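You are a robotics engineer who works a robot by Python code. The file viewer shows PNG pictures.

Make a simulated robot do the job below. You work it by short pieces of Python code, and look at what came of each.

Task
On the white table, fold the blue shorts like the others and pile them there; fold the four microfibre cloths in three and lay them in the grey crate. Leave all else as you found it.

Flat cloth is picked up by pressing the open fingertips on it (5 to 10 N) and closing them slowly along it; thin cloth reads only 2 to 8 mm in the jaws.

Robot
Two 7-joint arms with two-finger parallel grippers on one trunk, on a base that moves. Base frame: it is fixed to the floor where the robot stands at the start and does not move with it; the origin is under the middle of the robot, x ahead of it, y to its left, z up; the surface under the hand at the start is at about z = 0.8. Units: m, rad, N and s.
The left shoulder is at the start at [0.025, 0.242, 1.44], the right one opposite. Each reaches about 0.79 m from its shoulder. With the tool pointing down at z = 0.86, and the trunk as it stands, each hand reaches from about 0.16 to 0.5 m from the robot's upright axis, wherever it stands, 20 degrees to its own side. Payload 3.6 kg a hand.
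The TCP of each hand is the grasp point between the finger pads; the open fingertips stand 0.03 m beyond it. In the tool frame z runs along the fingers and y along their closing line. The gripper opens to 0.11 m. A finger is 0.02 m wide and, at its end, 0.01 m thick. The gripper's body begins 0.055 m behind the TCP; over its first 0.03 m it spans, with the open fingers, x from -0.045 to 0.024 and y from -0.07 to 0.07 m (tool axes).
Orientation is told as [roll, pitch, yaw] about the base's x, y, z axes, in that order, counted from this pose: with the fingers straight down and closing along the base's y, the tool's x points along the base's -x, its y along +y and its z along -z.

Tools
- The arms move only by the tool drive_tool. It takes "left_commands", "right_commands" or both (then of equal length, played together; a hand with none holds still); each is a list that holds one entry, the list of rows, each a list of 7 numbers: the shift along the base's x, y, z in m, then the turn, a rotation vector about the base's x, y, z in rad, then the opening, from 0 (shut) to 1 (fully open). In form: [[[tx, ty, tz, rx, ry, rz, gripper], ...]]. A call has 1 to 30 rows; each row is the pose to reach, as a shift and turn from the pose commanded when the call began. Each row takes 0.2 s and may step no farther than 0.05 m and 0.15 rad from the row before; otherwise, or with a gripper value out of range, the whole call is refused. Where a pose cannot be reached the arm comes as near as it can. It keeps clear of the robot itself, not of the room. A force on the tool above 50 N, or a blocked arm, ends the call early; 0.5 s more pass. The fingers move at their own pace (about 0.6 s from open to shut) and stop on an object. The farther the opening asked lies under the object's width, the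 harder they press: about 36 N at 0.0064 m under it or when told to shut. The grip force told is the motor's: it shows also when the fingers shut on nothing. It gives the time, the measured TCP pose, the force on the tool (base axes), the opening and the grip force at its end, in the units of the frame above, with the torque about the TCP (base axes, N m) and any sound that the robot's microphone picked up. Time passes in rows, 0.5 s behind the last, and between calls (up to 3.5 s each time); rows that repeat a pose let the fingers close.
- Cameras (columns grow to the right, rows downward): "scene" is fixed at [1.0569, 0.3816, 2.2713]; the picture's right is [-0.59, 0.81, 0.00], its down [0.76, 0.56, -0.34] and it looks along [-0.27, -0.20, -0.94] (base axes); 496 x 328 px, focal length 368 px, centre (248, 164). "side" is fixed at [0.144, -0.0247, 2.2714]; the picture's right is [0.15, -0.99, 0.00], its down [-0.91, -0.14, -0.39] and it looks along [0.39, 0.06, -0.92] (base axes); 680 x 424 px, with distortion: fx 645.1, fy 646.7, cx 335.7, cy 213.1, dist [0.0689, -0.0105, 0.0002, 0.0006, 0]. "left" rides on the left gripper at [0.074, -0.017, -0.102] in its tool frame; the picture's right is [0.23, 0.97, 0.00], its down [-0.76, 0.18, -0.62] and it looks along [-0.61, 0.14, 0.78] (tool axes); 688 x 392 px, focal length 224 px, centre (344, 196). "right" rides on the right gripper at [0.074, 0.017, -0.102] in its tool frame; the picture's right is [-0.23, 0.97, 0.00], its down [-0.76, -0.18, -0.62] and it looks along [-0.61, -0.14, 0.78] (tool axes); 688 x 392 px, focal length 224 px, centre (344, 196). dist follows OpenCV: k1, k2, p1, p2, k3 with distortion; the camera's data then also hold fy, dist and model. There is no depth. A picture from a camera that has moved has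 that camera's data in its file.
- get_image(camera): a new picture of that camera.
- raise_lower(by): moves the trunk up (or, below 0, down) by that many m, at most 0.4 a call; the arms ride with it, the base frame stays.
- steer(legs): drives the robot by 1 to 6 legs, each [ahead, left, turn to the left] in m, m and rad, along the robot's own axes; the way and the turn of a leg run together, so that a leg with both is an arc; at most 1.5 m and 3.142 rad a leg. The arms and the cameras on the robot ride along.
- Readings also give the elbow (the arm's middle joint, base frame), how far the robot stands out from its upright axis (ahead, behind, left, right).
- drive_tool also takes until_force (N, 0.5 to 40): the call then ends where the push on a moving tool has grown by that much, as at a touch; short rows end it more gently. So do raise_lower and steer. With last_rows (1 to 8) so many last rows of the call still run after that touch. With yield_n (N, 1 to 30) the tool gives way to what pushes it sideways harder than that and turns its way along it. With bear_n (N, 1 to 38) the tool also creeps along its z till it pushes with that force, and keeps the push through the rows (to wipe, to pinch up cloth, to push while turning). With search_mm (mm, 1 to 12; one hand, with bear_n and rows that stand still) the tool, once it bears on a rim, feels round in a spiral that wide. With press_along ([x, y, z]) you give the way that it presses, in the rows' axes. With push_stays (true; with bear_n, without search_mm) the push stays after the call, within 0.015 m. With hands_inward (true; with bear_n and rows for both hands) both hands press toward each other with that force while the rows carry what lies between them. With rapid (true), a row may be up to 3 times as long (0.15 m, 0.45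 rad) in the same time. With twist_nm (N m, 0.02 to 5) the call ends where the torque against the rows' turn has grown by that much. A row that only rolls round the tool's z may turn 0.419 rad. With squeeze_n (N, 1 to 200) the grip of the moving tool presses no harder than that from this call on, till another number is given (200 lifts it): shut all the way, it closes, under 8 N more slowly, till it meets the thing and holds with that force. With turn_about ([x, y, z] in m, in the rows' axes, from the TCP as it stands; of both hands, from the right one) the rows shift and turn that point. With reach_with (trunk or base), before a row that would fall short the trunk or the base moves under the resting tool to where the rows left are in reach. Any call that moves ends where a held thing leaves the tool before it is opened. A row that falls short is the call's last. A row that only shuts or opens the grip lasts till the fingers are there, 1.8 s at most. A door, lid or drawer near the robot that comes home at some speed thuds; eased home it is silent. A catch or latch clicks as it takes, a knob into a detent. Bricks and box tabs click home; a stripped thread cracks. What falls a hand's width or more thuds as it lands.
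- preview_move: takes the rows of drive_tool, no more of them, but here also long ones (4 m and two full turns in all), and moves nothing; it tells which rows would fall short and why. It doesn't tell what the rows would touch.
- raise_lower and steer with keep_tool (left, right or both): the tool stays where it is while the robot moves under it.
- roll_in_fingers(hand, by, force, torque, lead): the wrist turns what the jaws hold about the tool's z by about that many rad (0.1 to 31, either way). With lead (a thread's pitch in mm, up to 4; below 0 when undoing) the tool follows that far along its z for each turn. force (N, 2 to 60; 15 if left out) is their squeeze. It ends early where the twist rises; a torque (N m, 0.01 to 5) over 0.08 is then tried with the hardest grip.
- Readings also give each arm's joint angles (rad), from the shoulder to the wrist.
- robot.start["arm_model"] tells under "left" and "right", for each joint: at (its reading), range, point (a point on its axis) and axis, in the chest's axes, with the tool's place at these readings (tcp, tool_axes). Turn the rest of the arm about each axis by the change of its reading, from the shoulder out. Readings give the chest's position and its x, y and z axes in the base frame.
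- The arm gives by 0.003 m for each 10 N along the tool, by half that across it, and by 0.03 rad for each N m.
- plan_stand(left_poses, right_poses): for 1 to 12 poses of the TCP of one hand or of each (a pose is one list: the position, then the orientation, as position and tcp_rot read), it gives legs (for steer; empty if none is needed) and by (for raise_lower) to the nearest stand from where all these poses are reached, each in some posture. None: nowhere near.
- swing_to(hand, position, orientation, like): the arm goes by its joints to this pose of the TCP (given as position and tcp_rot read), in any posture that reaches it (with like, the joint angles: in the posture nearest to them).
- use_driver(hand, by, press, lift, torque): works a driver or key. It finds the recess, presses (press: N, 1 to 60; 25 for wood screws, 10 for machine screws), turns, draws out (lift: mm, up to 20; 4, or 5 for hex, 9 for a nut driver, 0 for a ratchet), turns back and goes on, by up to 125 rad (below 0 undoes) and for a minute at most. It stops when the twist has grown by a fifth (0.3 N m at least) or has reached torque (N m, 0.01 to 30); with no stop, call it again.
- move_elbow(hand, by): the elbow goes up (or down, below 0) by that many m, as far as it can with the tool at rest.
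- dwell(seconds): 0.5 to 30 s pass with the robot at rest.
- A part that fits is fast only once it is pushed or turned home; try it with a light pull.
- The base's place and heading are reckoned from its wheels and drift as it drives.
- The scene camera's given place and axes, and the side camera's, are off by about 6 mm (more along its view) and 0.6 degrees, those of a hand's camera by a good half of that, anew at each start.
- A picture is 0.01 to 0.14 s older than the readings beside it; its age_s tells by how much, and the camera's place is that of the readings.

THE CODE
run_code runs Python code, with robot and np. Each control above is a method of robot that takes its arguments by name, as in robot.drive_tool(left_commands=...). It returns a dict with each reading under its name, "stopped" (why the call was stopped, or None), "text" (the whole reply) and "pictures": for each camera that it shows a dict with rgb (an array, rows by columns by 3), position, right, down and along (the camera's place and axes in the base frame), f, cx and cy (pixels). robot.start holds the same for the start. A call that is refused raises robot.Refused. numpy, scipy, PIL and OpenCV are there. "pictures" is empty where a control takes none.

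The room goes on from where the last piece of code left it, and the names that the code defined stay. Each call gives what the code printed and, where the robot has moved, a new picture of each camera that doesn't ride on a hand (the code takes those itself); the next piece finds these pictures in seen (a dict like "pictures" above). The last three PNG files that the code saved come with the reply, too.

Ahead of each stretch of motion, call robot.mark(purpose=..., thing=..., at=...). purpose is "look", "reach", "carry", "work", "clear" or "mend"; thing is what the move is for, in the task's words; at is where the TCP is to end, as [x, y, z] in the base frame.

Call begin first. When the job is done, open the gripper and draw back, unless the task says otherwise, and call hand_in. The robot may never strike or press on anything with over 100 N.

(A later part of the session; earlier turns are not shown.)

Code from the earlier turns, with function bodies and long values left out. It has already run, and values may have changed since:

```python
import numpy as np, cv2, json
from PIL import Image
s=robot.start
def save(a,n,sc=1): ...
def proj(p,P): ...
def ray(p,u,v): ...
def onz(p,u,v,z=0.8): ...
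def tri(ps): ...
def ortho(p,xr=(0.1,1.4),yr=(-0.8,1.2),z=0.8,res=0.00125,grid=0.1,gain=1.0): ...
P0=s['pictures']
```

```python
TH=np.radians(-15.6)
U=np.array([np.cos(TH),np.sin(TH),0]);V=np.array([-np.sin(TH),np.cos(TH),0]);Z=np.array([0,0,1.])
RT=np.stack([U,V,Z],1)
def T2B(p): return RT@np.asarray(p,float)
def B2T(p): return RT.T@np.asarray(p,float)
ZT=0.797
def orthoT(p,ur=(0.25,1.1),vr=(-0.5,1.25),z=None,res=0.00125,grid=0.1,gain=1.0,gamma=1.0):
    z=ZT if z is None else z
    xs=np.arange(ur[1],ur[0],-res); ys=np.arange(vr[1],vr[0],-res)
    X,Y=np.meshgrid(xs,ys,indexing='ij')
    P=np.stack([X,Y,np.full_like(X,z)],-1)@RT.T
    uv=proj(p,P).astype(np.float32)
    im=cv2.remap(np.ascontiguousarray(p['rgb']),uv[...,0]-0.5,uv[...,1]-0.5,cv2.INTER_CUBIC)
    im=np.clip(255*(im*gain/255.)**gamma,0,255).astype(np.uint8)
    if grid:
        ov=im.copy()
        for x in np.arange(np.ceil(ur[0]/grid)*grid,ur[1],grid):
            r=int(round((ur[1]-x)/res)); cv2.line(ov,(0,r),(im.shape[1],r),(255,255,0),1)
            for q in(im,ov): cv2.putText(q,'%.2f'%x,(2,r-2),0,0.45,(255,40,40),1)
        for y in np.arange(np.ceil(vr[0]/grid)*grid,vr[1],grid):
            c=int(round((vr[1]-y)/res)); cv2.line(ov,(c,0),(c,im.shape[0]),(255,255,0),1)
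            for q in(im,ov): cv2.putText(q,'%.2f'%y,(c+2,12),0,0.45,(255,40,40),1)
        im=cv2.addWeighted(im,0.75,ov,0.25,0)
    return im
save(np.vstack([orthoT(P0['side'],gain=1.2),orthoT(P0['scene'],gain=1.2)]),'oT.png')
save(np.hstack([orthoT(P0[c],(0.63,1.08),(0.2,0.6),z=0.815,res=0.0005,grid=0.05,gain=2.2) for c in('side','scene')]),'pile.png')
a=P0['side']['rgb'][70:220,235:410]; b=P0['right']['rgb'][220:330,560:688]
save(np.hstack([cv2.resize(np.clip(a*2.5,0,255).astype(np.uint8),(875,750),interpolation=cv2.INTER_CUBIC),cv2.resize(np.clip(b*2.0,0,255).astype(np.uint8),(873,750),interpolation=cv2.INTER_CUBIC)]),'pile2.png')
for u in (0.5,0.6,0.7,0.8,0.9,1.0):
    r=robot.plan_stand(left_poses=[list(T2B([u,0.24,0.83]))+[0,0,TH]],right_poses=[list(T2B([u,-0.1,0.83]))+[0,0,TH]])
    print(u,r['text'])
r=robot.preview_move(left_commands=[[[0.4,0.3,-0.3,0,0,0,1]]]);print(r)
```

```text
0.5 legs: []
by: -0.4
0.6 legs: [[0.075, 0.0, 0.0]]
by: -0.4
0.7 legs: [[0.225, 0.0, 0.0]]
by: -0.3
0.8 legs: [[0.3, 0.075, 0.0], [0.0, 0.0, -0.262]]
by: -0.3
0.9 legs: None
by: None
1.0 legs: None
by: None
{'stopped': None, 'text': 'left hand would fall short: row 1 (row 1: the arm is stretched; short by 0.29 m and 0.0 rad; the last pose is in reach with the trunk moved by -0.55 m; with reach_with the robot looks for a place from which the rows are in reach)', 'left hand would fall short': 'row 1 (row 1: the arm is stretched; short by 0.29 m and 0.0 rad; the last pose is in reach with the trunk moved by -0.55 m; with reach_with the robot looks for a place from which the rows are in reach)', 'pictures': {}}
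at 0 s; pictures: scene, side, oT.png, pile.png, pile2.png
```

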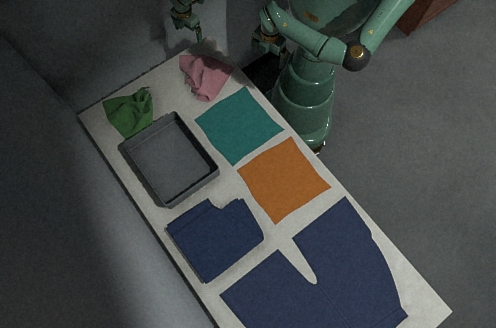

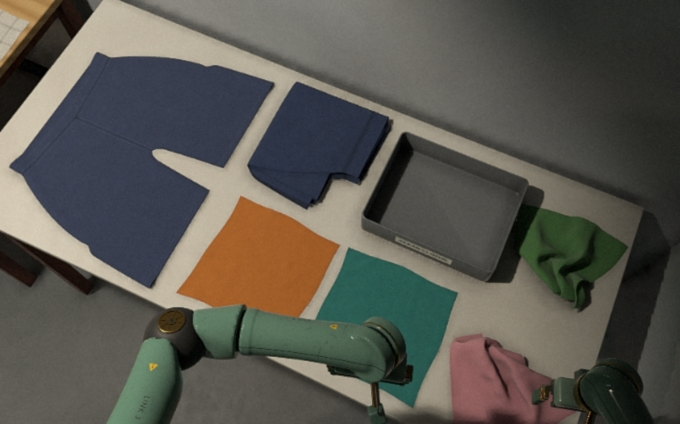

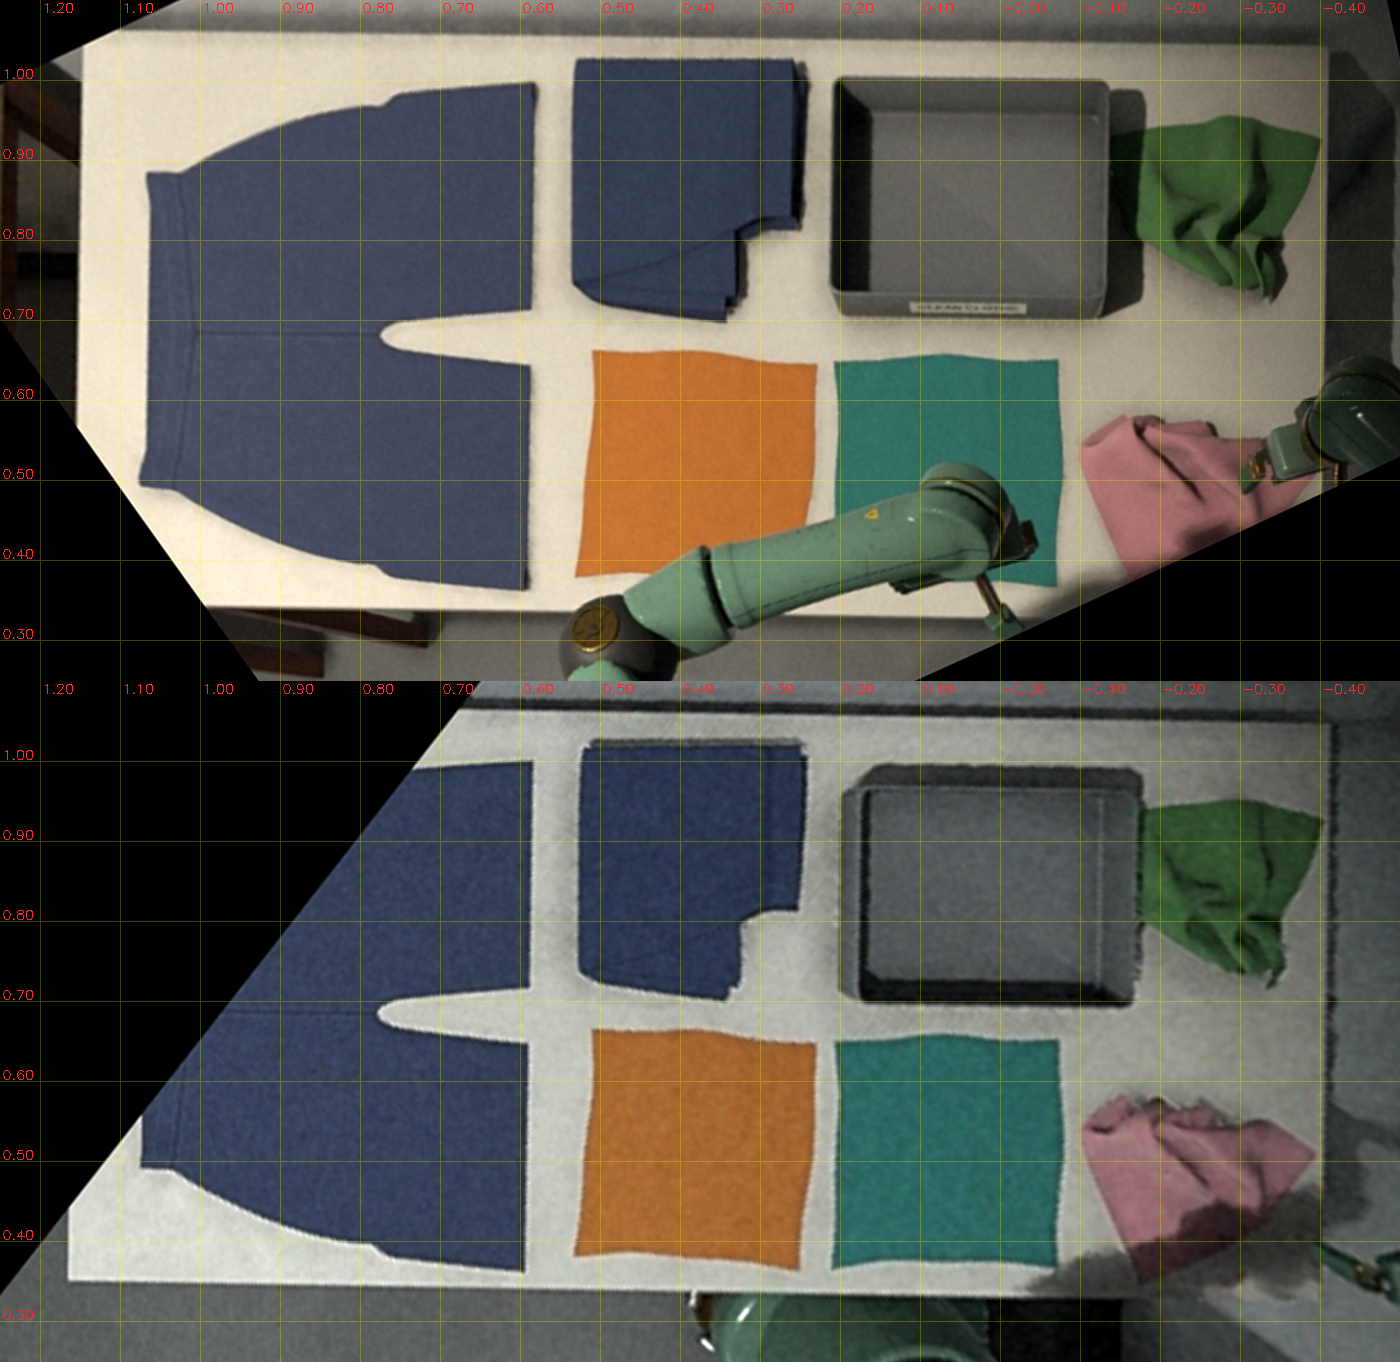

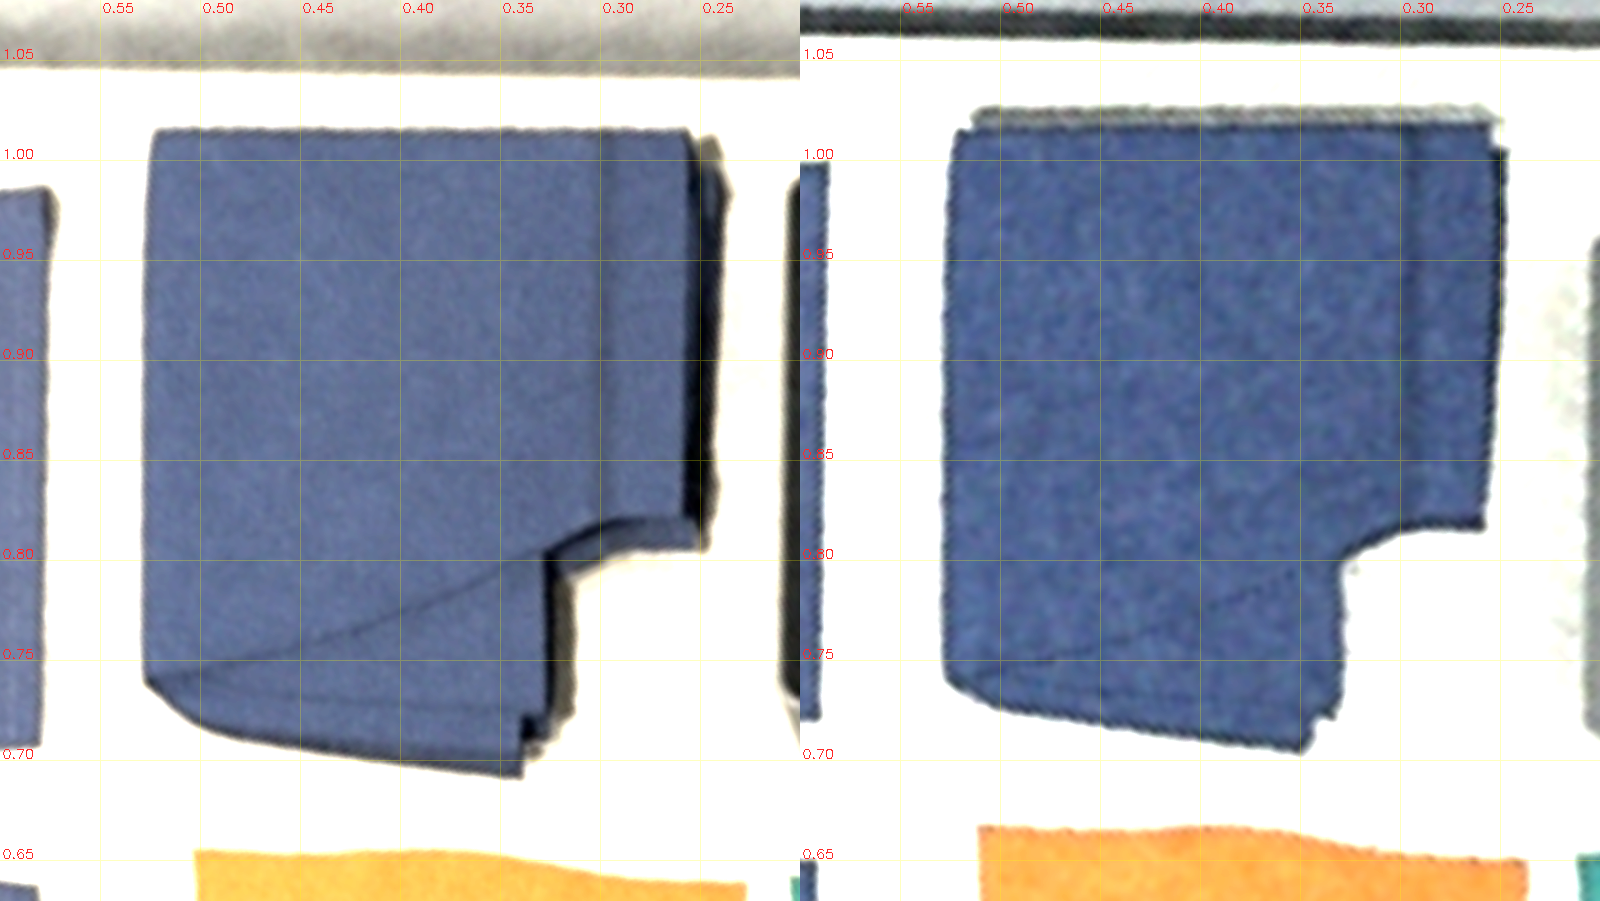

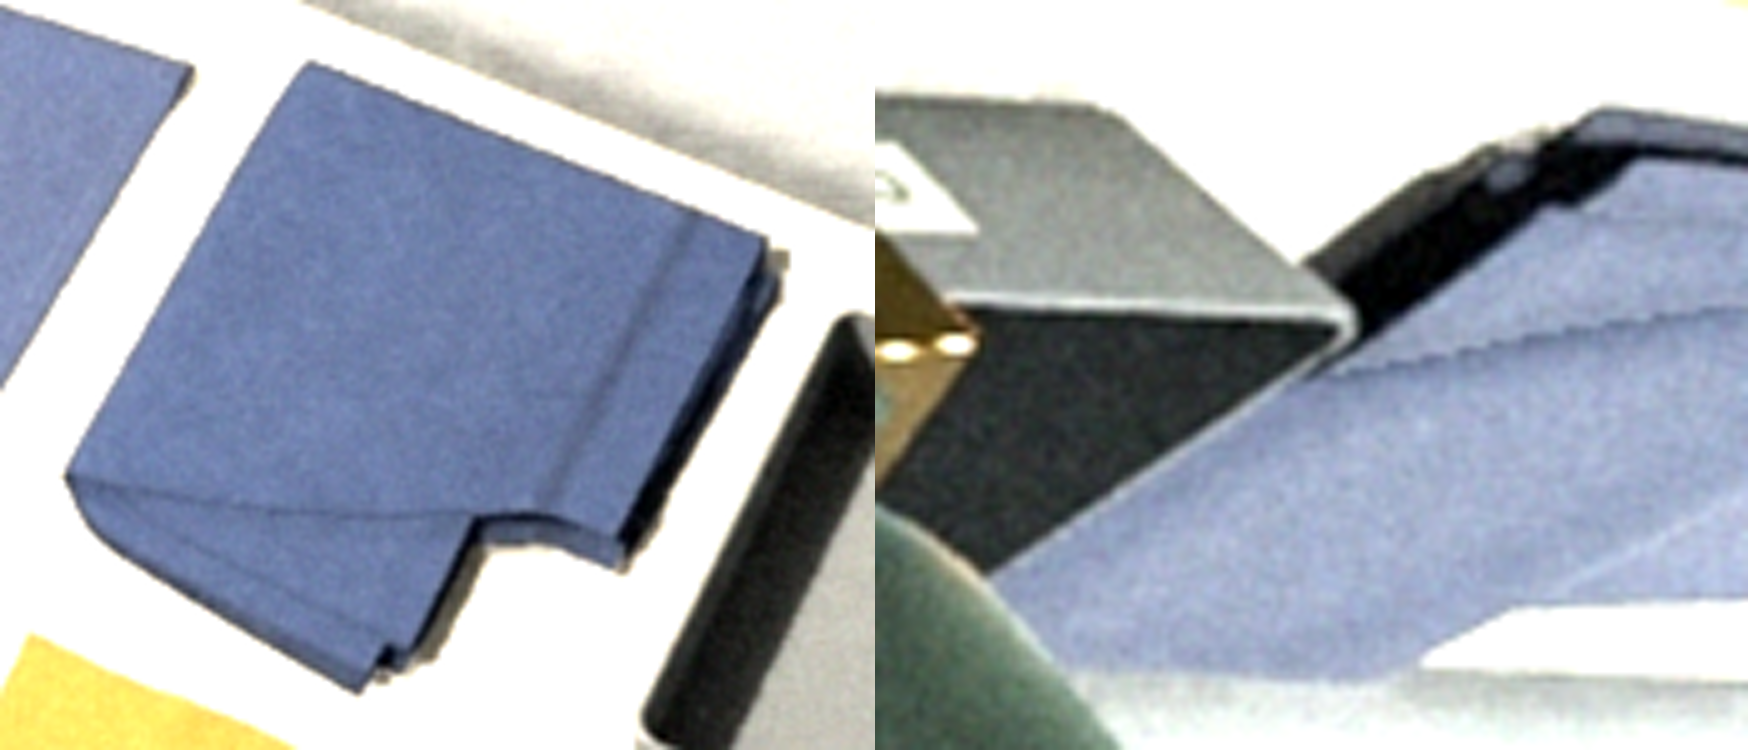

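```python
from scipy.spatial.transform import Rotation as Rot
print('floor junction right', [B2T(onz(P0['scene'],u/3,v/3,0)).round(3) for u,v in[(722,212),(800,160)]])
print('left cam line z0',[B2T(onz(P0['left'],u/2,v/2,0)).round(3) for u,v in[(0,465),(155,372)]])
print('corner',[ (B2T(P0['scene']['position']).round(3),B2T(ray(P0['scene'],u/3,v/3)).round(3)) for u,v in[(232,345),(20,125)]])
print('leftcam',[ (B2T(P0['left']['position']).round(3),B2T(ray(P0['left'],u/2,v/2)).round(3)) for u,v in[(0,465),(155,372)]])
print('rightcam',[ (B2T(onz(P0['right'],u/2,(v-784)/2,0)).round(3)) for u,v in[(555,1290),(585,1160)]])
for nm,a,b in [('rim farleft',(497,612),(970,320)),('rim nearleft',(657,508),(870,515)),('rim nearright',(523,335),(1180,655)),('rim farright',(372,430),(1268,438))]:
    X,e=tri([(P0['scene'],a[0]/3,a[1]/3),(P0['side'],b[0]/2.4,b[1]/2.4)]);print(nm,B2T(X).round(3),e)
pl=np.array(s['left_position'])
for tilt in (0,30,45):
  for x in (0.5,0.55,0.6,0.65,0.7,0.75,0.8,0.85,0.9,0.95,1.0):
    t=np.radians(tilt)
    tip=np.array([x,0.22,0.8]); zt=np.array([np.sin(t),0,-np.cos(t)])
    tcp=tip-0.03*zt
    r=robot.preview_move(left_commands=[[list(tcp-pl)+[0,-t,0,1]]]);print(tilt,x,r['text'][:230].replace('left hand would fall short: ','').split('; with reach_with')[0])
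g=lambda a:(255*(a/255.)**0.5).astype(np.uint8)
save(g(P0['scene']['rgb']),'scene.png',3)
save(np.vstack([g(P0['left']['rgb']),g(P0['right']['rgb'])]),'hands.png',2)
```

```text
floor junction right [array([ 0.018, -0.58 ,  0.   ]), array([-0.222, -0.58 ,  0.   ])]
left cam line z0 [array([ 2.788, -1.763,  0.   ]), array([ 1.926, -1.139,  0.   ])]
corner [(array([0.915, 0.652, 2.271]), array([ 0.073, -0.584, -0.808])), (array([0.915, 0.652, 2.271]), array([ 0.094, -0.737, -0.669]))]
leftcam [(array([0.279, 0.009, 1.231]), array([ 0.758, -0.536, -0.372])), (array([0.279, 0.009, 1.231]), array([ 0.699, -0.487, -0.523]))]
rightcam [array([ 1.869, -0.793,  0.   ]), array([ 1.222, -0.61 ,  0.   ])]
rim farleft [0.959 0.193 0.868] [array([0.7, 0.2]), array([ 1.1, -0.4])]
rim nearleft [0.713 0.203 0.867] [array([-0.2, -0.1]), array([-0.2,  0.1])]
rim nearright [ 0.706 -0.123  0.862] [array([0.5, 0.2]), array([ 1. , -0.3])]
rim farright [ 0.953 -0.128  0.869] [array([0.3, 0.1]), array([ 0.5, -0.1])]
0 0.5 row 1 (row 1: the arm is stretched; short by 0.044 m and 0.0 rad; the last pose is in reach with the trunk moved by -0.15 m
0 0.55 row 1 (row 1: the arm is stretched; short by 0.095 m and 0.0 rad; the last pose is in reach with the trunk moved by -0.2 m
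0 0.6 row 1 (row 1: the arm is stretched; short by 0.146 m and 0.0 rad; the last pose is in reach with the trunk moved by -0.25 m
0 0.65 row 1 (row 1: the arm is stretched; short by 0.196 m and 0.0 rad; the last pose is in reach with the trunk moved by -0.35 m
0 0.7 row 1 (row 1: the arm is stretched; short by 0.243 m and 0.0 rad; the last pose is in reach with the trunk moved by -0.45 m
0 0.75 row 1 (row 1: the arm is stretched; short by 0.292 m and 0.0 rad; the last pose is in reach with the trunk moved by -0.45 m
0 0.8 row 1 (row 1: the arm is stretched; short by 0.339 m and 0.0 rad; no clear posture reaches the last pose from here; it does with the base 0.2 m ahead and 0.0 to the left and the trunk moved by -0.3; wit
0 0.85 row 1 (row 1: the arm is stretched; short by 0.386 m and 0.0 rad; no clear posture reaches the last pose from here; it does with the base 0.3 m ahead and 0.0 to the left and the trunk moved by -0.3; wit
0 0.9 row 1 (row 1: the arm is stretched; short by 0.433 m and 0.0 rad; no clear posture reaches the last pose from here; it does with the base 0.3 m ahead and 0.0 to the left and the trunk moved by -0.3; wit
0 0.95 row 1 (row 1: the arm is stretched; short by 0.48 m and 0.0 rad; no clear posture reaches the last pose from here; it does with the base 0.45 m ahead and 0.0 to the left and the trunk moved by -0.15; wi
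0 1.0 row 1 (row 1: the arm is stretched; short by 0.527 m and 0.0 rad; no clear posture reaches the last pose from here; it does with the base 0.45 m ahead and 0.0 to the left and the trunk moved by -0.3; wi
30 0.5 every row is in reach
30 0.55 row 1 (row 1: the arm is stretched; short by 0.011 m and 0.017 rad; the last pose is in reach with the trunk moved by -0.1 m
30 0.6 row 1 (row 1: the arm is stretched; short by 0.06 m and 0.07 rad; the last pose is in reach with the trunk moved by -0.15 m
30 0.65 row 1 (row 1: the arm is stretched; short by 0.113 m and 0.122 rad; the last pose is in reach with the trunk moved by -0.2 m
30 0.7 row 1 (row 1: the arm is stretched; short by 0.166 m and 0.157 rad; the last pose is in reach with the trunk moved by -0.25 m
30 0.75 row 1 (row 1: the arm is stretched; short by 0.218 m and 0.209 rad; the last pose is in reach with the trunk moved by -0.35 m
30 0.8 row 1 (row 1: the arm is stretched; short by 0.27 m and 0.227 rad; the last pose is in reach with the trunk moved by -0.4 m
30 0.85 row 1 (row 1: the arm is stretched; short by 0.323 m and 0.262 rad; the last pose is in reach with the trunk moved by -0.55 m
30 0.9 row 1 (row 1: the arm is stretched; short by 0.373 m and 0.297 rad; the last pose is in reach with the trunk moved by -0.55 m
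30 0.95 row 1 (row 1: the arm is stretched; short by 0.424 m and 0.314 rad; no clear posture reaches the last pose from here; it does with the base 0.3 m ahead and 0.0 to the left and the trunk moved by -0.3; w
30 1.0 row 1 (row 1: the arm is stretched; short by 0.474 m and 0.332 rad; no clear posture reaches the last pose from here; it does with the base 0.3 m ahead and 0.0 to the left and the trunk moved by -0.3; w
45 0.5 every row is in reach
45 0.55 row 1 (row 1: the arm is stretched; short by 0.008 m and 0.017 rad; the last pose is in reach with the trunk moved by -0.1 m
45 0.6 row 1 (row 1: the arm is stretched; short by 0.048 m and 0.07 rad; the last pose is in reach with the trunk moved by -0.1 m
45 0.65 row 1 (row 1: the arm is stretched; short by 0.092 m and 0.14 rad; the last pose is in reach with the trunk moved by -0.15 m
45 0.7 row 1 (row 1: the arm is stretched; short by 0.14 m and 0.209 rad; the last pose is in reach with the trunk moved by -0.25 m
45 0.75 row 1 (row 1: the arm is stretched; short by 0.19 m and 0.262 rad; the last pose is in reach with the trunk moved by -0.3 m
45 0.8 row 1 (row 1: the arm is stretched; short by 0.242 m and 0.314 rad; the last pose is in reach with the trunk moved by -0.35 m
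45 0.85 row 1 (row 1: the arm is stretched; short by 0.294 m and 0.349 rad; the last pose is in reach with the trunk moved by -0.45 m
45 0.9 row 1 (row 1: the arm is stretched; short by 0.346 m and 0.401 rad; the last pose is in reach with the trunk moved by -0.55 m
45 0.95 row 1 (row 1: the arm is stretched; short by 0.398 m and 0.436 rad; the last pose is in reach with the trunk moved by -0.55 m
45 1.0 row 1 (row 1: the arm is stretched; short by 0.449 m and 0.454 rad; no clear posture reaches the last pose from here; it does with the base 0.3 m ahead and 0.0 to the left and the trunk moved by -0.3; w
at 0 s; pictures: scene, side, scene.png, hands.png
```

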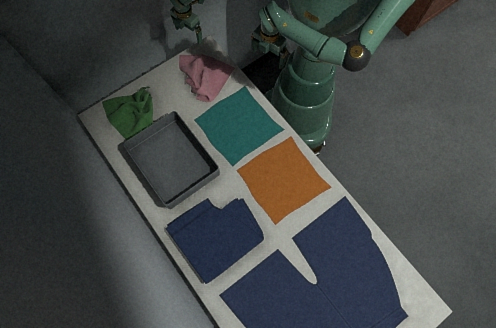

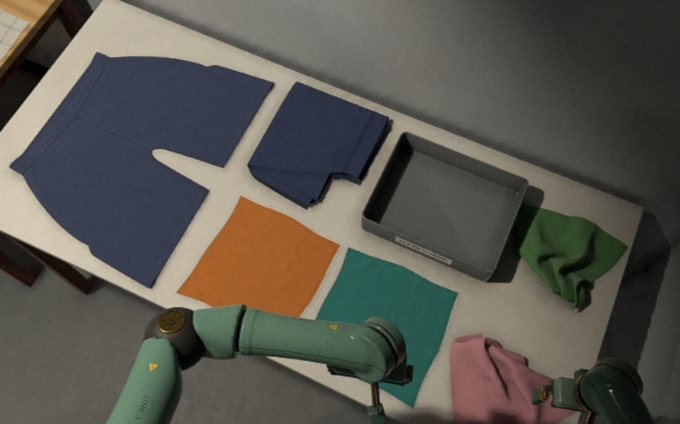

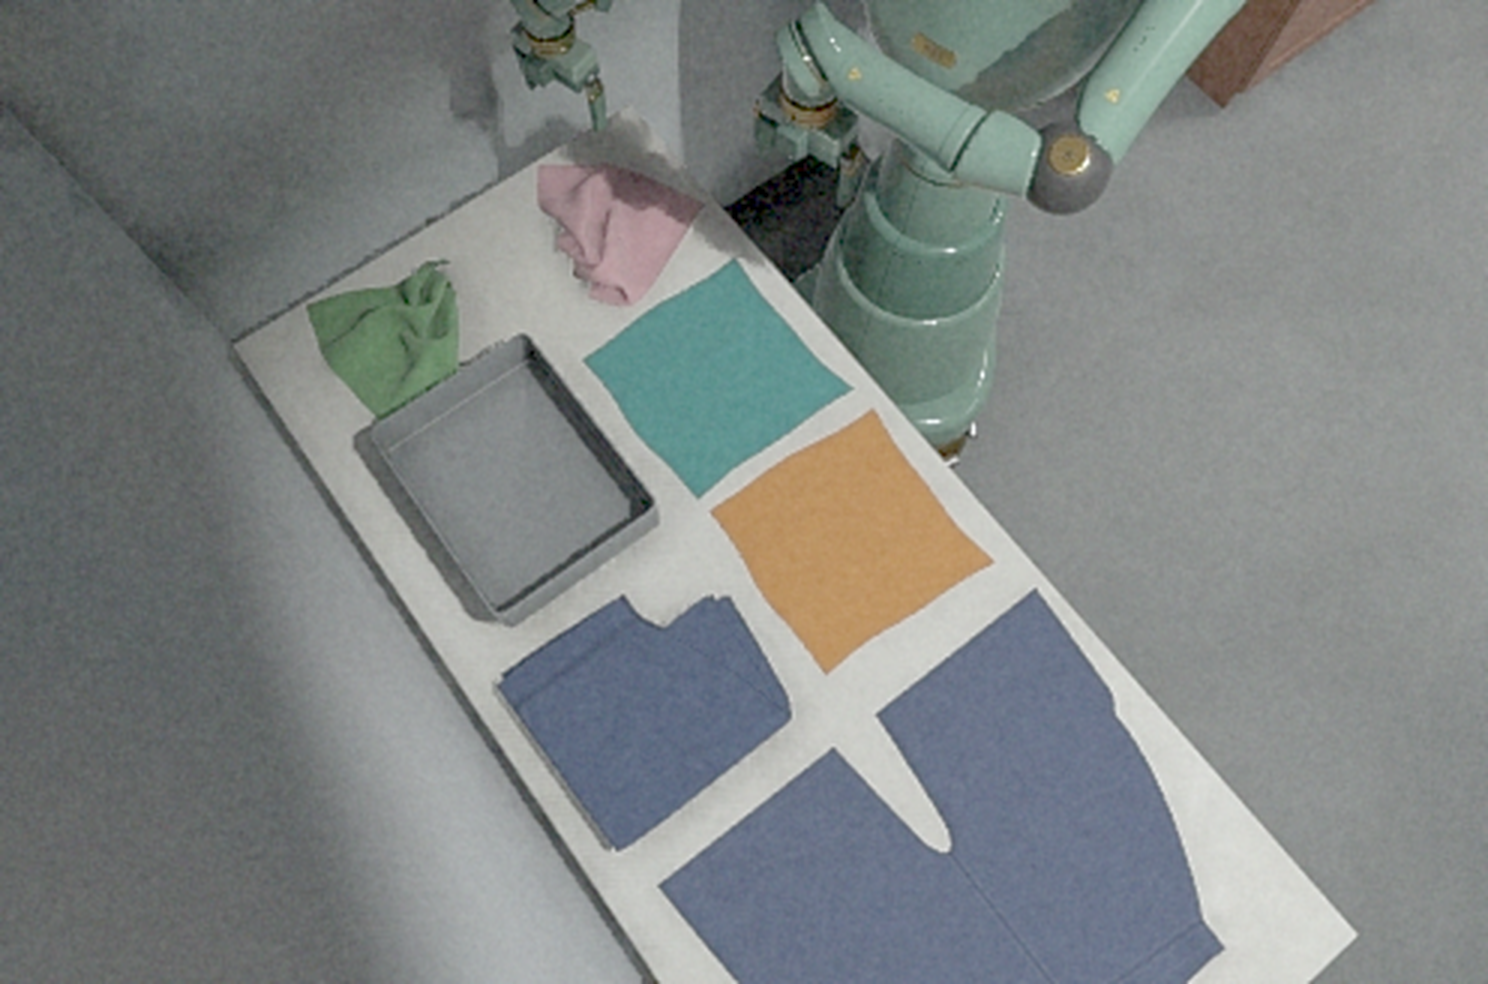

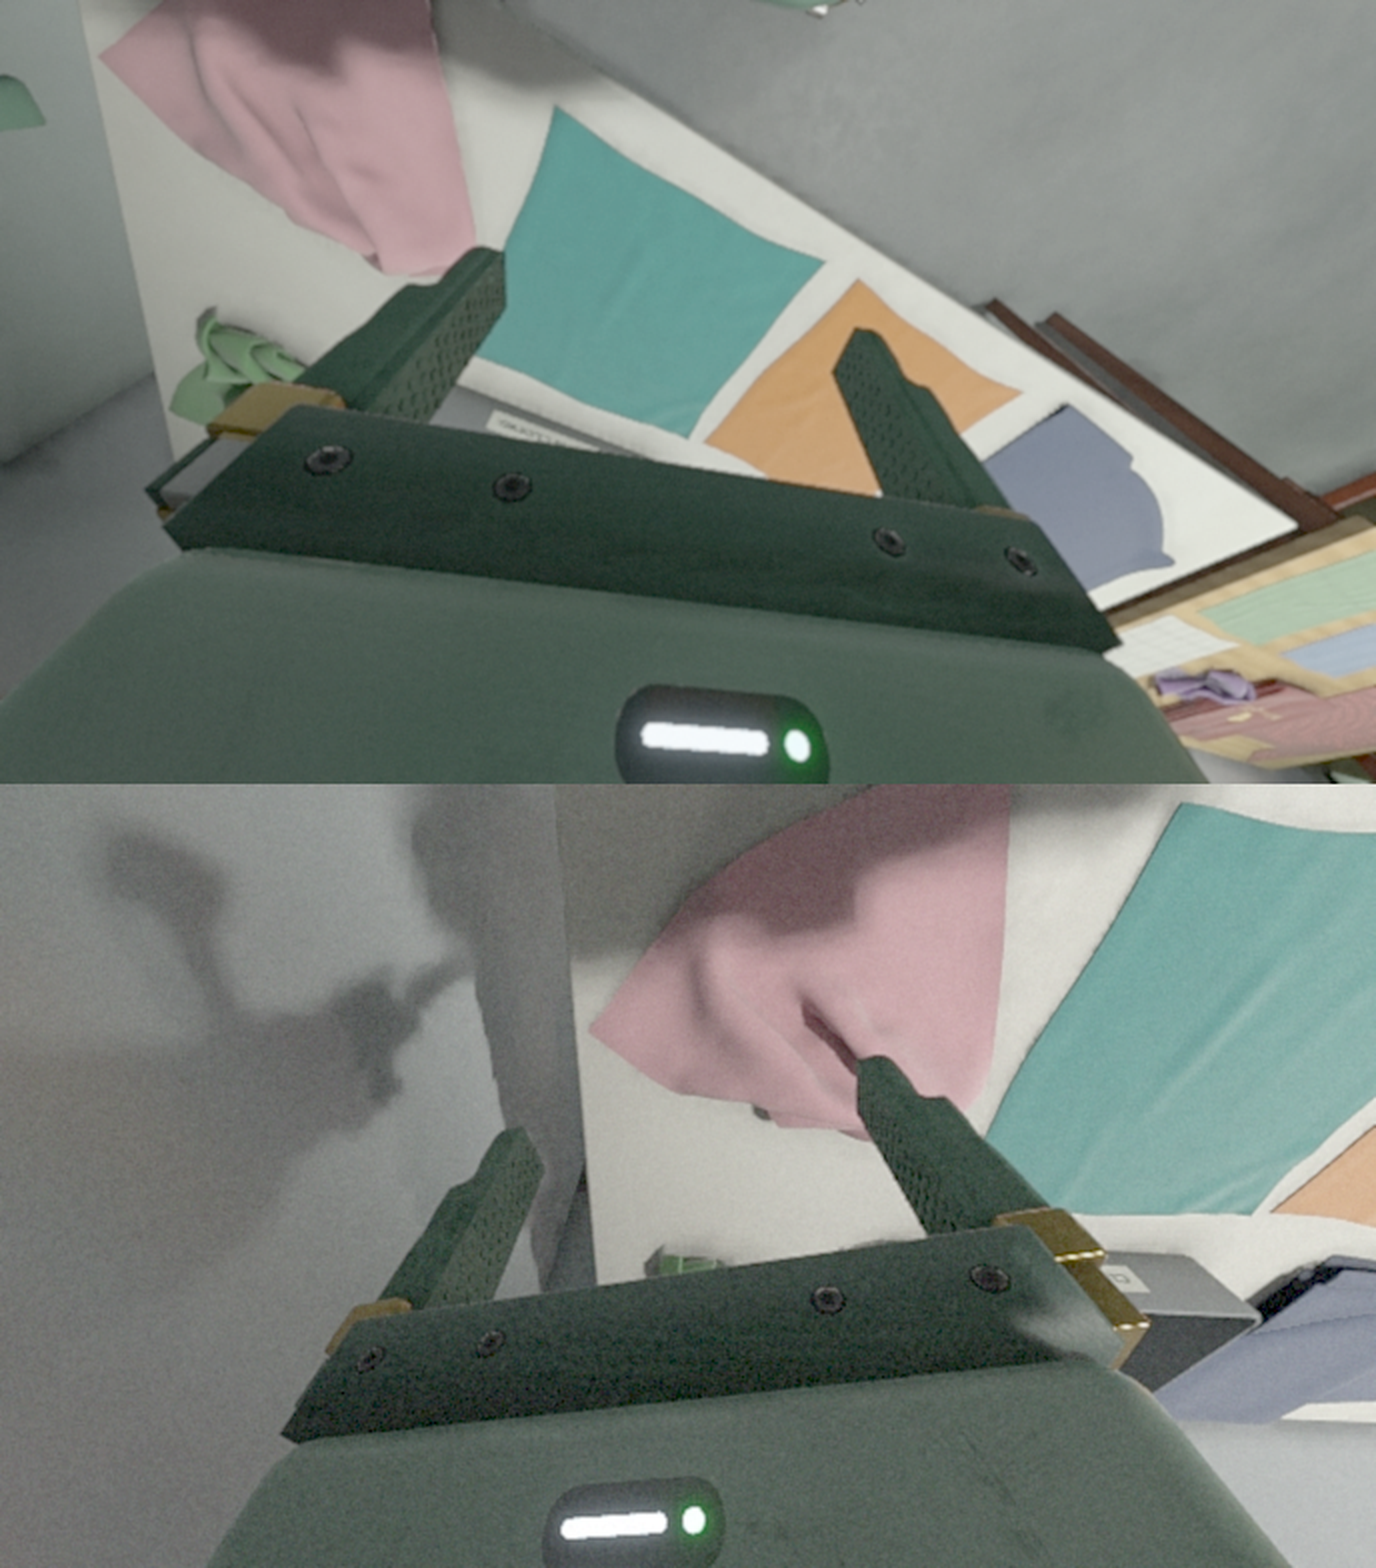

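```python
print('legs',[B2T(onz(P0['side'],u/2.4,v/2.4,0)).round(3) for u,v in[(75,685),(90,655),(215,705),(222,668)]])
print('legs leftcam',[B2T(onz(P0['left'],u/2,v/2,0)).round(3) for u,v in[(995,300),(980,312),(1055,313),(1035,328)]])
print('cabinet',[B2T(onz(P0['scene'],u/3,v/3,0)).round(3) for u,v in[(1225,105),(1190,72),(1365,10)]])
print('wood table',[B2T(onz(P0['left'],u/2,v/2,0.78)).round(3) for u,v in[(1110,620),(1370,520)]], [B2T(onz(P0['side'],u/2.4,v/2.4,0.78)).round(3) for u,v in[(0,185),(155,0)]])
import re
def need(x,z,y=0.24):
    r=robot.preview_move(left_commands=[[list(np.array([x,y,z])-pl)+[0,0,0,1]]])['text']
    if 'every row' in r: return 0
    m=re.search(r'in reach with the trunk moved by (-?[\d.]+)',r)
    return float(m.group(1)) if m else None
for z in (0.83,0.70):
    print(z,[(round(x,2),need(x,z)) for x in np.arange(0.5,0.85,0.02)])
```

```text
legs [array([0.318, 1.297, 0.   ]), array([0.366, 1.304, 0.   ]), array([0.376, 1.091, 0.   ]), array([0.429, 1.114, 0.   ])]
legs leftcam [array([0.39 , 1.141, 0.   ]), array([0.44 , 1.136, 0.   ]), array([0.331, 1.345, 0.   ]), array([0.396, 1.338, 0.   ])]
cabinet [array([-1.159, -0.054,  0.   ]), array([-1.164, -0.179,  0.   ]), array([-1.662, -0.039,  0.   ])]
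wood table [array([0.726, 1.324, 0.78 ]), array([0.293, 1.346, 0.78 ])] [array([0.714, 1.268, 0.78 ]), array([1.008, 1.258, 0.78 ])]
0.83 [(np.float64(0.5), -0.15), (np.float64(0.52), -0.15), (np.float64(0.54), -0.15), (np.float64(0.56), -0.2), (np.float64(0.58), -0.25), (np.float64(0.6), -0.25), (np.float64(0.62), -0.3), (np.float64(0.64), -0.35), (np.float64(0.66), -0.35), (np.float64(0.68), -0.4), (np.float64(0.7), -0.45), (np.float64(0.72), -0.5), (np.float64(0.74), -0.55), (np.float64(0.76), -0.5), (np.float64(0.78), -0.55), (np.float64(0.8), None), (np.float64(0.82), None), (np.float64(0.84), None)]
0.7 [(np.float64(0.5), -0.25), (np.float64(0.52), -0.25), (np.float64(0.54), -0.25), (np.float64(0.56), -0.3), (np.float64(0.58), -0.3), (np.float64(0.6), -0.35), (np.float64(0.62), -0.35), (np.float64(0.64), -0.4), (np.float64(0.66), -0.4), (np.float64(0.68), -0.45), (np.float64(0.7), -0.45), (np.float64(0.72), -0.5), (np.float64(0.74), -0.55), (np.float64(0.76), -0.55), (np.float64(0.78), -0.5), (np.float64(0.8), -0.55), (np.float64(0.82), None), (np.float64(0.84), None)]
at 0 s; pictures: scene, side
```

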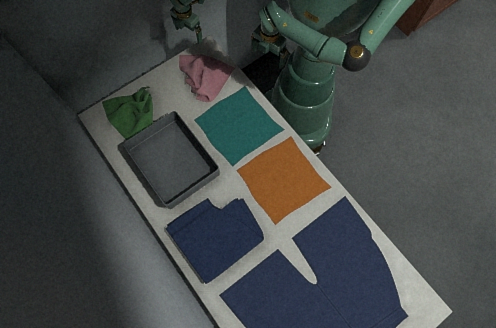

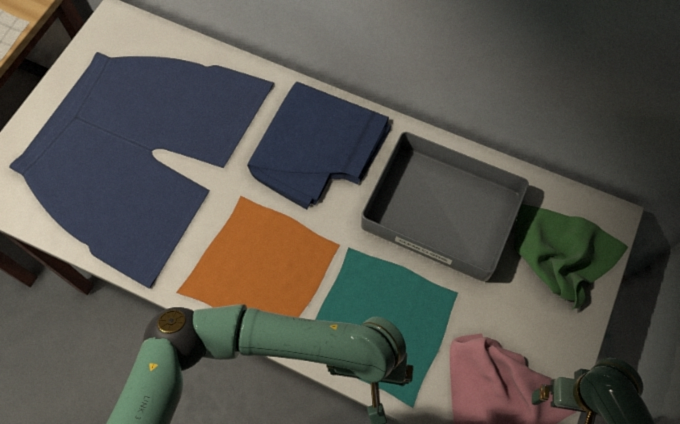

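```python
from scipy.spatial.transform import Slerp
from scipy.interpolate import CubicSpline, PchipInterpolator
R0=np.diag([-1.,1,-1])
last=dict(robot.start)
def upd(r):
    global last
    for k,v in r.items():
        if k!='pictures': last[k]=v
    return r
def rotm(rpy): return Rot.from_euler('xyz',rpy).as_matrix()@R0
def rpy(R): return Rot.from_matrix(R@R0.T).as_euler('xyz')
def cur(h): return np.array(last[h+'_position']),rotm(last[h+'_tcp_rot'])
def tipT(h):
    p,R=cur(h); return B2T(p+0.03*R[:,2])
def RTool(yaw=0,tilt=0,roll=0):
    # table frame; yaw 0: closing along v; tilt>0: fingers lean toward the hand's ahead; degrees
    return RT@Rot.from_euler('ZYX',[yaw,-tilt,roll],degrees=True).as_matrix()@R0
def status(r=None):
    r=last
    for h in('left','right'):
        print(h,'tipT',tipT(h).round(4),'ypr',(Rot.from_matrix(RT.T@cur(h)[1]@R0.T).as_euler('ZYX',degrees=True)*[1,-1,1]).round(1),'w',r[h+'_width'],'gf',r[h+'_grasp_force'],'F',r[h+'_contact_force'],'elbowT',B2T(r[h+'_elbow']).round(3),'q',r[h+'_joint angles'])
    x,y,hd=r['robot x, y, heading']
    print('t',r['t'],'stopped',r['stopped'],'baseT',B2T([x,y,0]).round(3)[:2],'head',round(np.degrees(hd-TH),1),'chestT',B2T(r['chest position']).round(3),'chest z',B2T(r['chest axes'][2]).round(3),'trunk',r['trunk travel left (down, up)'],'out',r['stands out'])
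def leg_to(u,v,head):
    x,y,hd=last['robot x, y, heading']
    d=T2B([u,v,0])[:2]-[x,y]; th=np.radians(head)+TH-hd
    a=-(hd+th/2); k=1 if abs(th)<1e-6 else (th/2)/np.sin(th/2)
    d=k*np.array([[np.cos(a),-np.sin(a)],[np.sin(a),np.cos(a)]])@d
    return [float(d[0]),float(d[1]),float(th)]
robot.mark(purpose='reach',thing='blue shorts',at=[float(x) for x in T2B([0.97,0.61,0.83])])
lg=leg_to(0.06,0.80,8);print(lg)
r=upd(robot.steer(legs=[lg]));print(r['text']);status()
```

```text
[0.2225449221789934, 0.7730420291589098, -0.13464502315156904]
t: 4.5
left_position: [0.6114, 0.6844, 1.1301]
left_tcp_rot: [0.009, -0.005, -0.126]
left_contact_force: [-0.2, 0.1, -0.2]
left_wrist_torque: [-0.02, -0.02, 0.0]
left_width: 0.1101
left_grasp_force: 0.0
left_joint angles: [1.204, 0.08, -1.546, 1.658, 1.826, -1.958, 2.204]
left_elbow: [0.6179, 0.9739, 1.3241]
right_position: [0.5867, 0.3002, 1.0035]
right_tcp_rot: [-0.003, 0.005, -0.124]
right_contact_force: [-0.3, -0.4, -0.1]
right_wrist_torque: [0.04, -0.03, -0.01]
right_width: 0.1101
right_grasp_force: 0.1
right_joint angles: [0.424, 1.089, -0.82, 1.587, 1.532, -1.492, 0.815]
right_elbow: [0.3209, 0.2578, 1.298]
trunk travel left (down, up): [-0.553, 0.21]
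robot x, y, heading: [0.2752, 0.7765, -0.119]
stands out: [0.43, 0.31, 0.3, 0.58]
chest position: [0.2801, 0.774, 1.44]
chest axes: [[0.9925, -0.1213, -0.0142], [0.1214, 0.9926, 0.0011], [0.014, -0.0028, 0.9999]]
left tipT [0.4049 0.8239 1.1001] ypr [8.4 0.3 0.5] w 0.1101 gf 0.0 F [-0.2, 0.1, -0.2] elbowT [0.333 1.104 1.324] q [1.204, 0.08, -1.546, 1.658, 1.826, -1.958, 2.204]
right tipT [0.4842 0.4468 0.9735] ypr [ 8.5 -0.3 -0.2] w 0.1101 gf 0.1 F [-0.3, -0.4, -0.1] elbowT [0.24  0.335 1.298] q [0.424, 1.089, -0.82, 1.587, 1.532, -1.492, 0.815]
t 4.5 stopped None baseT [0.056 0.822] head 8.8 chestT [0.062 0.821 1.44 ] chest z [0.014 0.001 1.   ] trunk [-0.553, 0.21] out [0.43, 0.31, 0.3, 0.58]
at 4 s; pictures: scene, side
```

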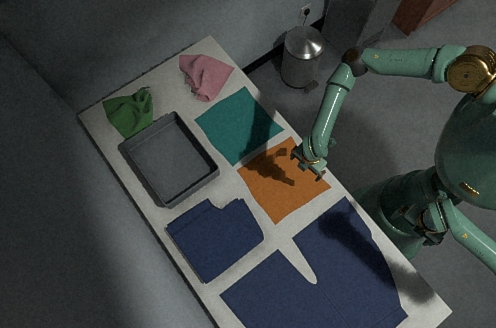

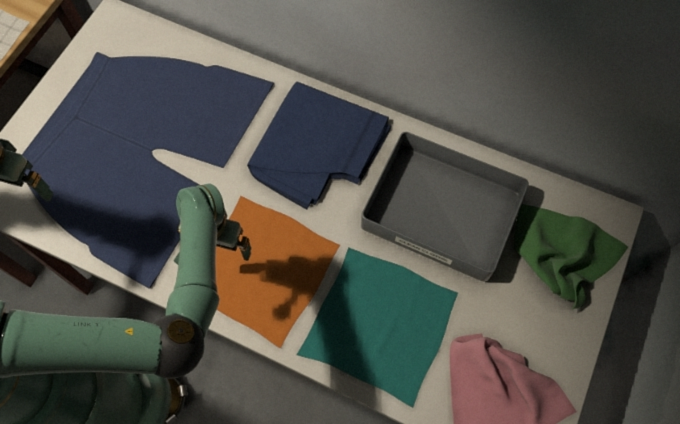

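```python
def ease(s,a=0.25):
    # trapezoid-like speed profile with soft ends
    g=np.linspace(0,1,401); w=np.minimum(1,np.minimum(g,1-g)/a); w=0.15+0.85*np.sin(w*np.pi/2)**2
    c=np.concatenate([[0],np.cumsum((w[1:]+w[:-1])/2)]); return np.interp(s,g,c/c[-1])
def grip_now(h): return GR[h]
GR={'left':1.0,'right':1.0}
def plan(W,step=0.04,rstep=0.12,n=None,a=0.25):
    """W: {hand:[(tipT,R,open),...]}, equal counts; returns {hand:[(tcp,R,open)]}"""
    K=len(next(iter(W.values()))); D={}
    seg=np.zeros(K)
    for h,w in W.items():
        p0,Rc=cur(h); P=[p0+0.03*Rc[:,2]];Rs=[Rc];G=[GR[h]]
        for p,R,g in w:
            P.append(P[-1] if p is None else T2B(p));Rs.append(Rs[-1] if R is None else R);G.append(G[-1] if g is None else g)
        P=np.array(P);Rr=Rot.from_matrix(np.array(Rs))
        d=np.linalg.norm(np.diff(P,axis=0),axis=1)/step; an=(Rr[1:]*Rr[:-1].inv()).magnitude()/rstep
        seg=np.maximum(seg,np.maximum(d,an)); D[h]=(P,Rr,G)
    seg=np.maximum(seg,0.05); t=np.concatenate([[0],np.cumsum(seg)])
    N=n or max(2,int(np.ceil(t[-1]*(1+0.85*a))))
    while True:
        ss=ease(np.arange(1,N+1)/N,a)*t[-1]; ss[-1]=t[-1]; out={};ok=True
        for h,(P,Rr,G) in D.items():
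            tp=PchipInterpolator(t,P)(ss); Rm=Slerp(t,Rr)(np.clip(ss,0,t[-1])); M=Rm.as_matrix()
            tcp=tp-0.03*M[:,:,2]; g=np.interp(ss,t,G)
            p0,Rc=cur(h)
            if np.linalg.norm(np.diff(np.vstack([p0,tcp]),axis=0),axis=1).max()>0.049: ok=False
            RR=Rot.from_matrix(np.concatenate([[Rc],M]))
            if (RR[1:]*RR[:-1].inv()).magnitude().max()>0.147: ok=False
            out[h]=list(zip(tcp,M,g))
        if ok: return out
        N+=1
def torows(poses,p0,Rc): return [[float(x) for x in list(p-p0)+list(Rot.from_matrix(R@Rc.T).as_rotvec())+[np.clip(g,0,1)]] for p,R,g in poses]
def preview(pl):
    N=len(next(iter(pl.values()))); idx=np.unique(np.linspace(0,N-1,min(N,30)).round().astype(int))
    kw={h+'_commands':[torows([v[i] for i in idx],*cur(h))] for h,v in pl.items()}
    return robot.preview_move(**kw)['text']
def run(pl,check=True,**kw):
    if check:
        t=preview(pl)
        if 'fall short' in t: print('NOT RUN:',t); return None
    N=len(next(iter(pl.values()))); base={h:cur(h) for h in pl}
    nch=int(np.ceil(N/30)); cuts=np.linspace(0,N,nch+1).round().astype(int)
    for i,j in zip(cuts[:-1],cuts[1:]):
        r=upd(robot.drive_tool(**{h+'_commands':[torows(v[i:j],*base[h])] for h,v in pl.items()},**kw))
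        for h,v in pl.items(): base[h]=v[j-1][:2]; GR[h]=float(v[j-1][2])
        if r['stopped']: print('STOPPED',r['stopped']); break
    return r
def mark(purpose,thing,tip,R=None):
    R=RTool() if R is None else R
    robot.mark(purpose=purpose,thing=thing,at=[float(x) for x in T2B(tip)-0.03*R[:,2]])
def pic(c):
    return robot.get_image(camera=c)['pictures'][c]
P1=dict(seen)
print('bin',[B2T(onz(P1['scene'],u,v,z)).round(3) for u,v,z in[(303,40,0.3),(303,40,0.4),(300,88,0),(281,72,0),(320,72,0)]])
pl_=plan({'left':[([0.60,1.03,1.0],RTool(0,25),0.45)],'right':[([0.66,0.62,0.98],RTool(0,25),0.45)]})
r=run(pl_)
if r: 
    status()
    r=upd(robot.raise_lower(by=-0.30,keep_tool='both'));print(r['text']);status()
```

```text
bin [array([-0.321, -0.353,  0.3  ]), array([-0.258, -0.302,  0.4  ]), array([-0.224, -0.209,  0.   ]), array([-0.203, -0.393,  0.   ]), array([-0.424, -0.22 ,  0.   ])]
left tipT [0.6002 1.0316 1.0005] ypr [ 0.1 24.8 -0.1] w 0.051 gf 0.0 F [-0.3, -0.2, -0.1] elbowT [0.281 1.193 1.279] q [1.004, 0.391, -1.403, 1.243, 1.087, -1.208, 1.169]
right tipT [0.6604 0.6214 0.981 ] ypr [-0.1 25.2  0.1] w 0.0486 gf 0.0 F [-0.2, -0.3, -0.1] elbowT [0.324 0.472 1.234] q [0.684, 0.548, -0.862, 1.257, 0.918, -1.302, 1.075]
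t 7.0 stopped None baseT [0.056 0.822] head 8.8 chestT [0.062 0.822 1.44 ] chest z [0.015 0.002 1.   ] trunk [-0.553, 0.21] out [0.58, 0.31, 0.41, 0.46]
t: 12.1
left_position: [0.8425, 0.8355, 1.0277]
left_tcp_rot: [-0.004, -0.44, -0.27]
left_contact_force: [-0.1, 0.1, -0.2]
left_wrist_torque: [0.02, 0.0, 0.02]
left_width: 0.051
left_grasp_force: 0.0
left_joint angles: [1.681, 0.6, -1.265, 1.862, 1.845, -1.984, 1.695]
left_elbow: [0.6819, 1.1251, 1.1241]
right_position: [0.7909, 0.4242, 1.0091]
right_tcp_rot: [0.0, -0.434, -0.271]
right_contact_force: [-0.2, -0.2, 0.2]
right_wrist_torque: [0.02, -0.03, 0.01]
right_width: 0.0486
right_grasp_force: 0.1
right_joint angles: [1.262, 0.831, -0.757, 1.927, 1.84, -2.313, 1.759]
right_elbow: [0.5131, 0.2849, 1.0481]
trunk travel left (down, up): [-0.253, 0.51]
robot x, y, heading: [0.2753, 0.7766, -0.119]
stands out: [0.58, 0.31, 0.46, 0.54]
chest position: [0.3436, 0.7679, 1.1409]
chest axes: [[0.9742, -0.119, -0.1918], [0.1213, 0.9926, -0.0001], [0.1904, -0.0232, 0.9814]]
left tipT [0.5996 1.0312 1.0006] ypr [ 0.1 25.2 -0.2] w 0.051 gf 0.0 F [-0.1, 0.1, -0.2] elbowT [0.354 1.267 1.124] q [1.681, 0.6, -1.265, 1.862, 1.845, -1.984, 1.695]
right tipT [0.6603 0.6213 0.9819] ypr [ 0.1 24.9  0. ] w 0.0486 gf 0.1 F [-0.2, -0.2, 0.2] elbowT [0.418 0.412 1.048] q [1.262, 0.831, -0.757, 1.927, 1.84, -2.313, 1.759]
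t 12.1 stopped None baseT [0.056 0.822] head 8.8 chestT [0.124 0.832 1.141] chest z [0.19  0.029 0.981] trunk [-0.253, 0.51] out [0.58, 0.31, 0.46, 0.54]
at 12 s; pictures: scene, side
```

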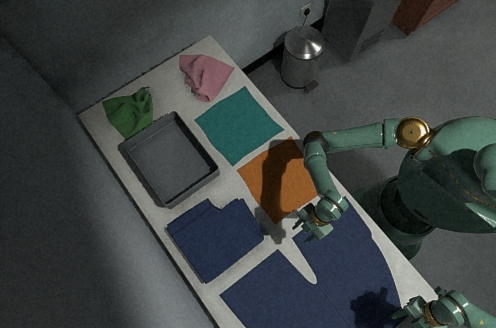

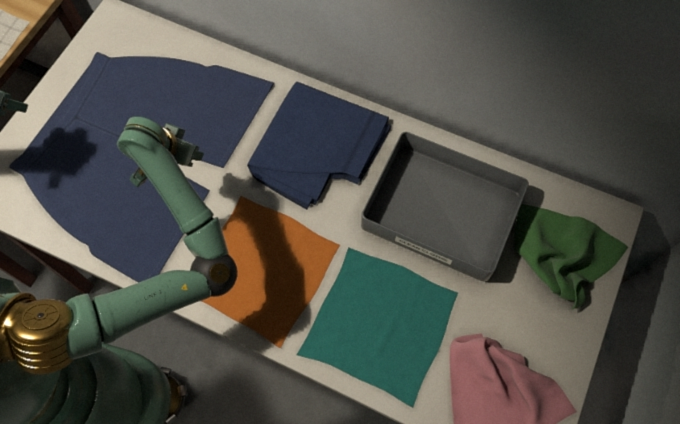

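```python
S=dict(seen); HL=pic('left'); HR=pic('right')
g=lambda a,k=0.6:(255*(a/255.)**k).astype(np.uint8)
save(g(S['scene']['rgb'][90:328,250:496]),'a.png',4.5)
save(g(S['side']['rgb'][80:424,0:340]),'b.png',3.5)
save(np.vstack([g(HL['rgb']),g(HR['rgb'])]),'hands.png',2)
```

```text
at 12 s; pictures: a.png, b.png, hands.png
```

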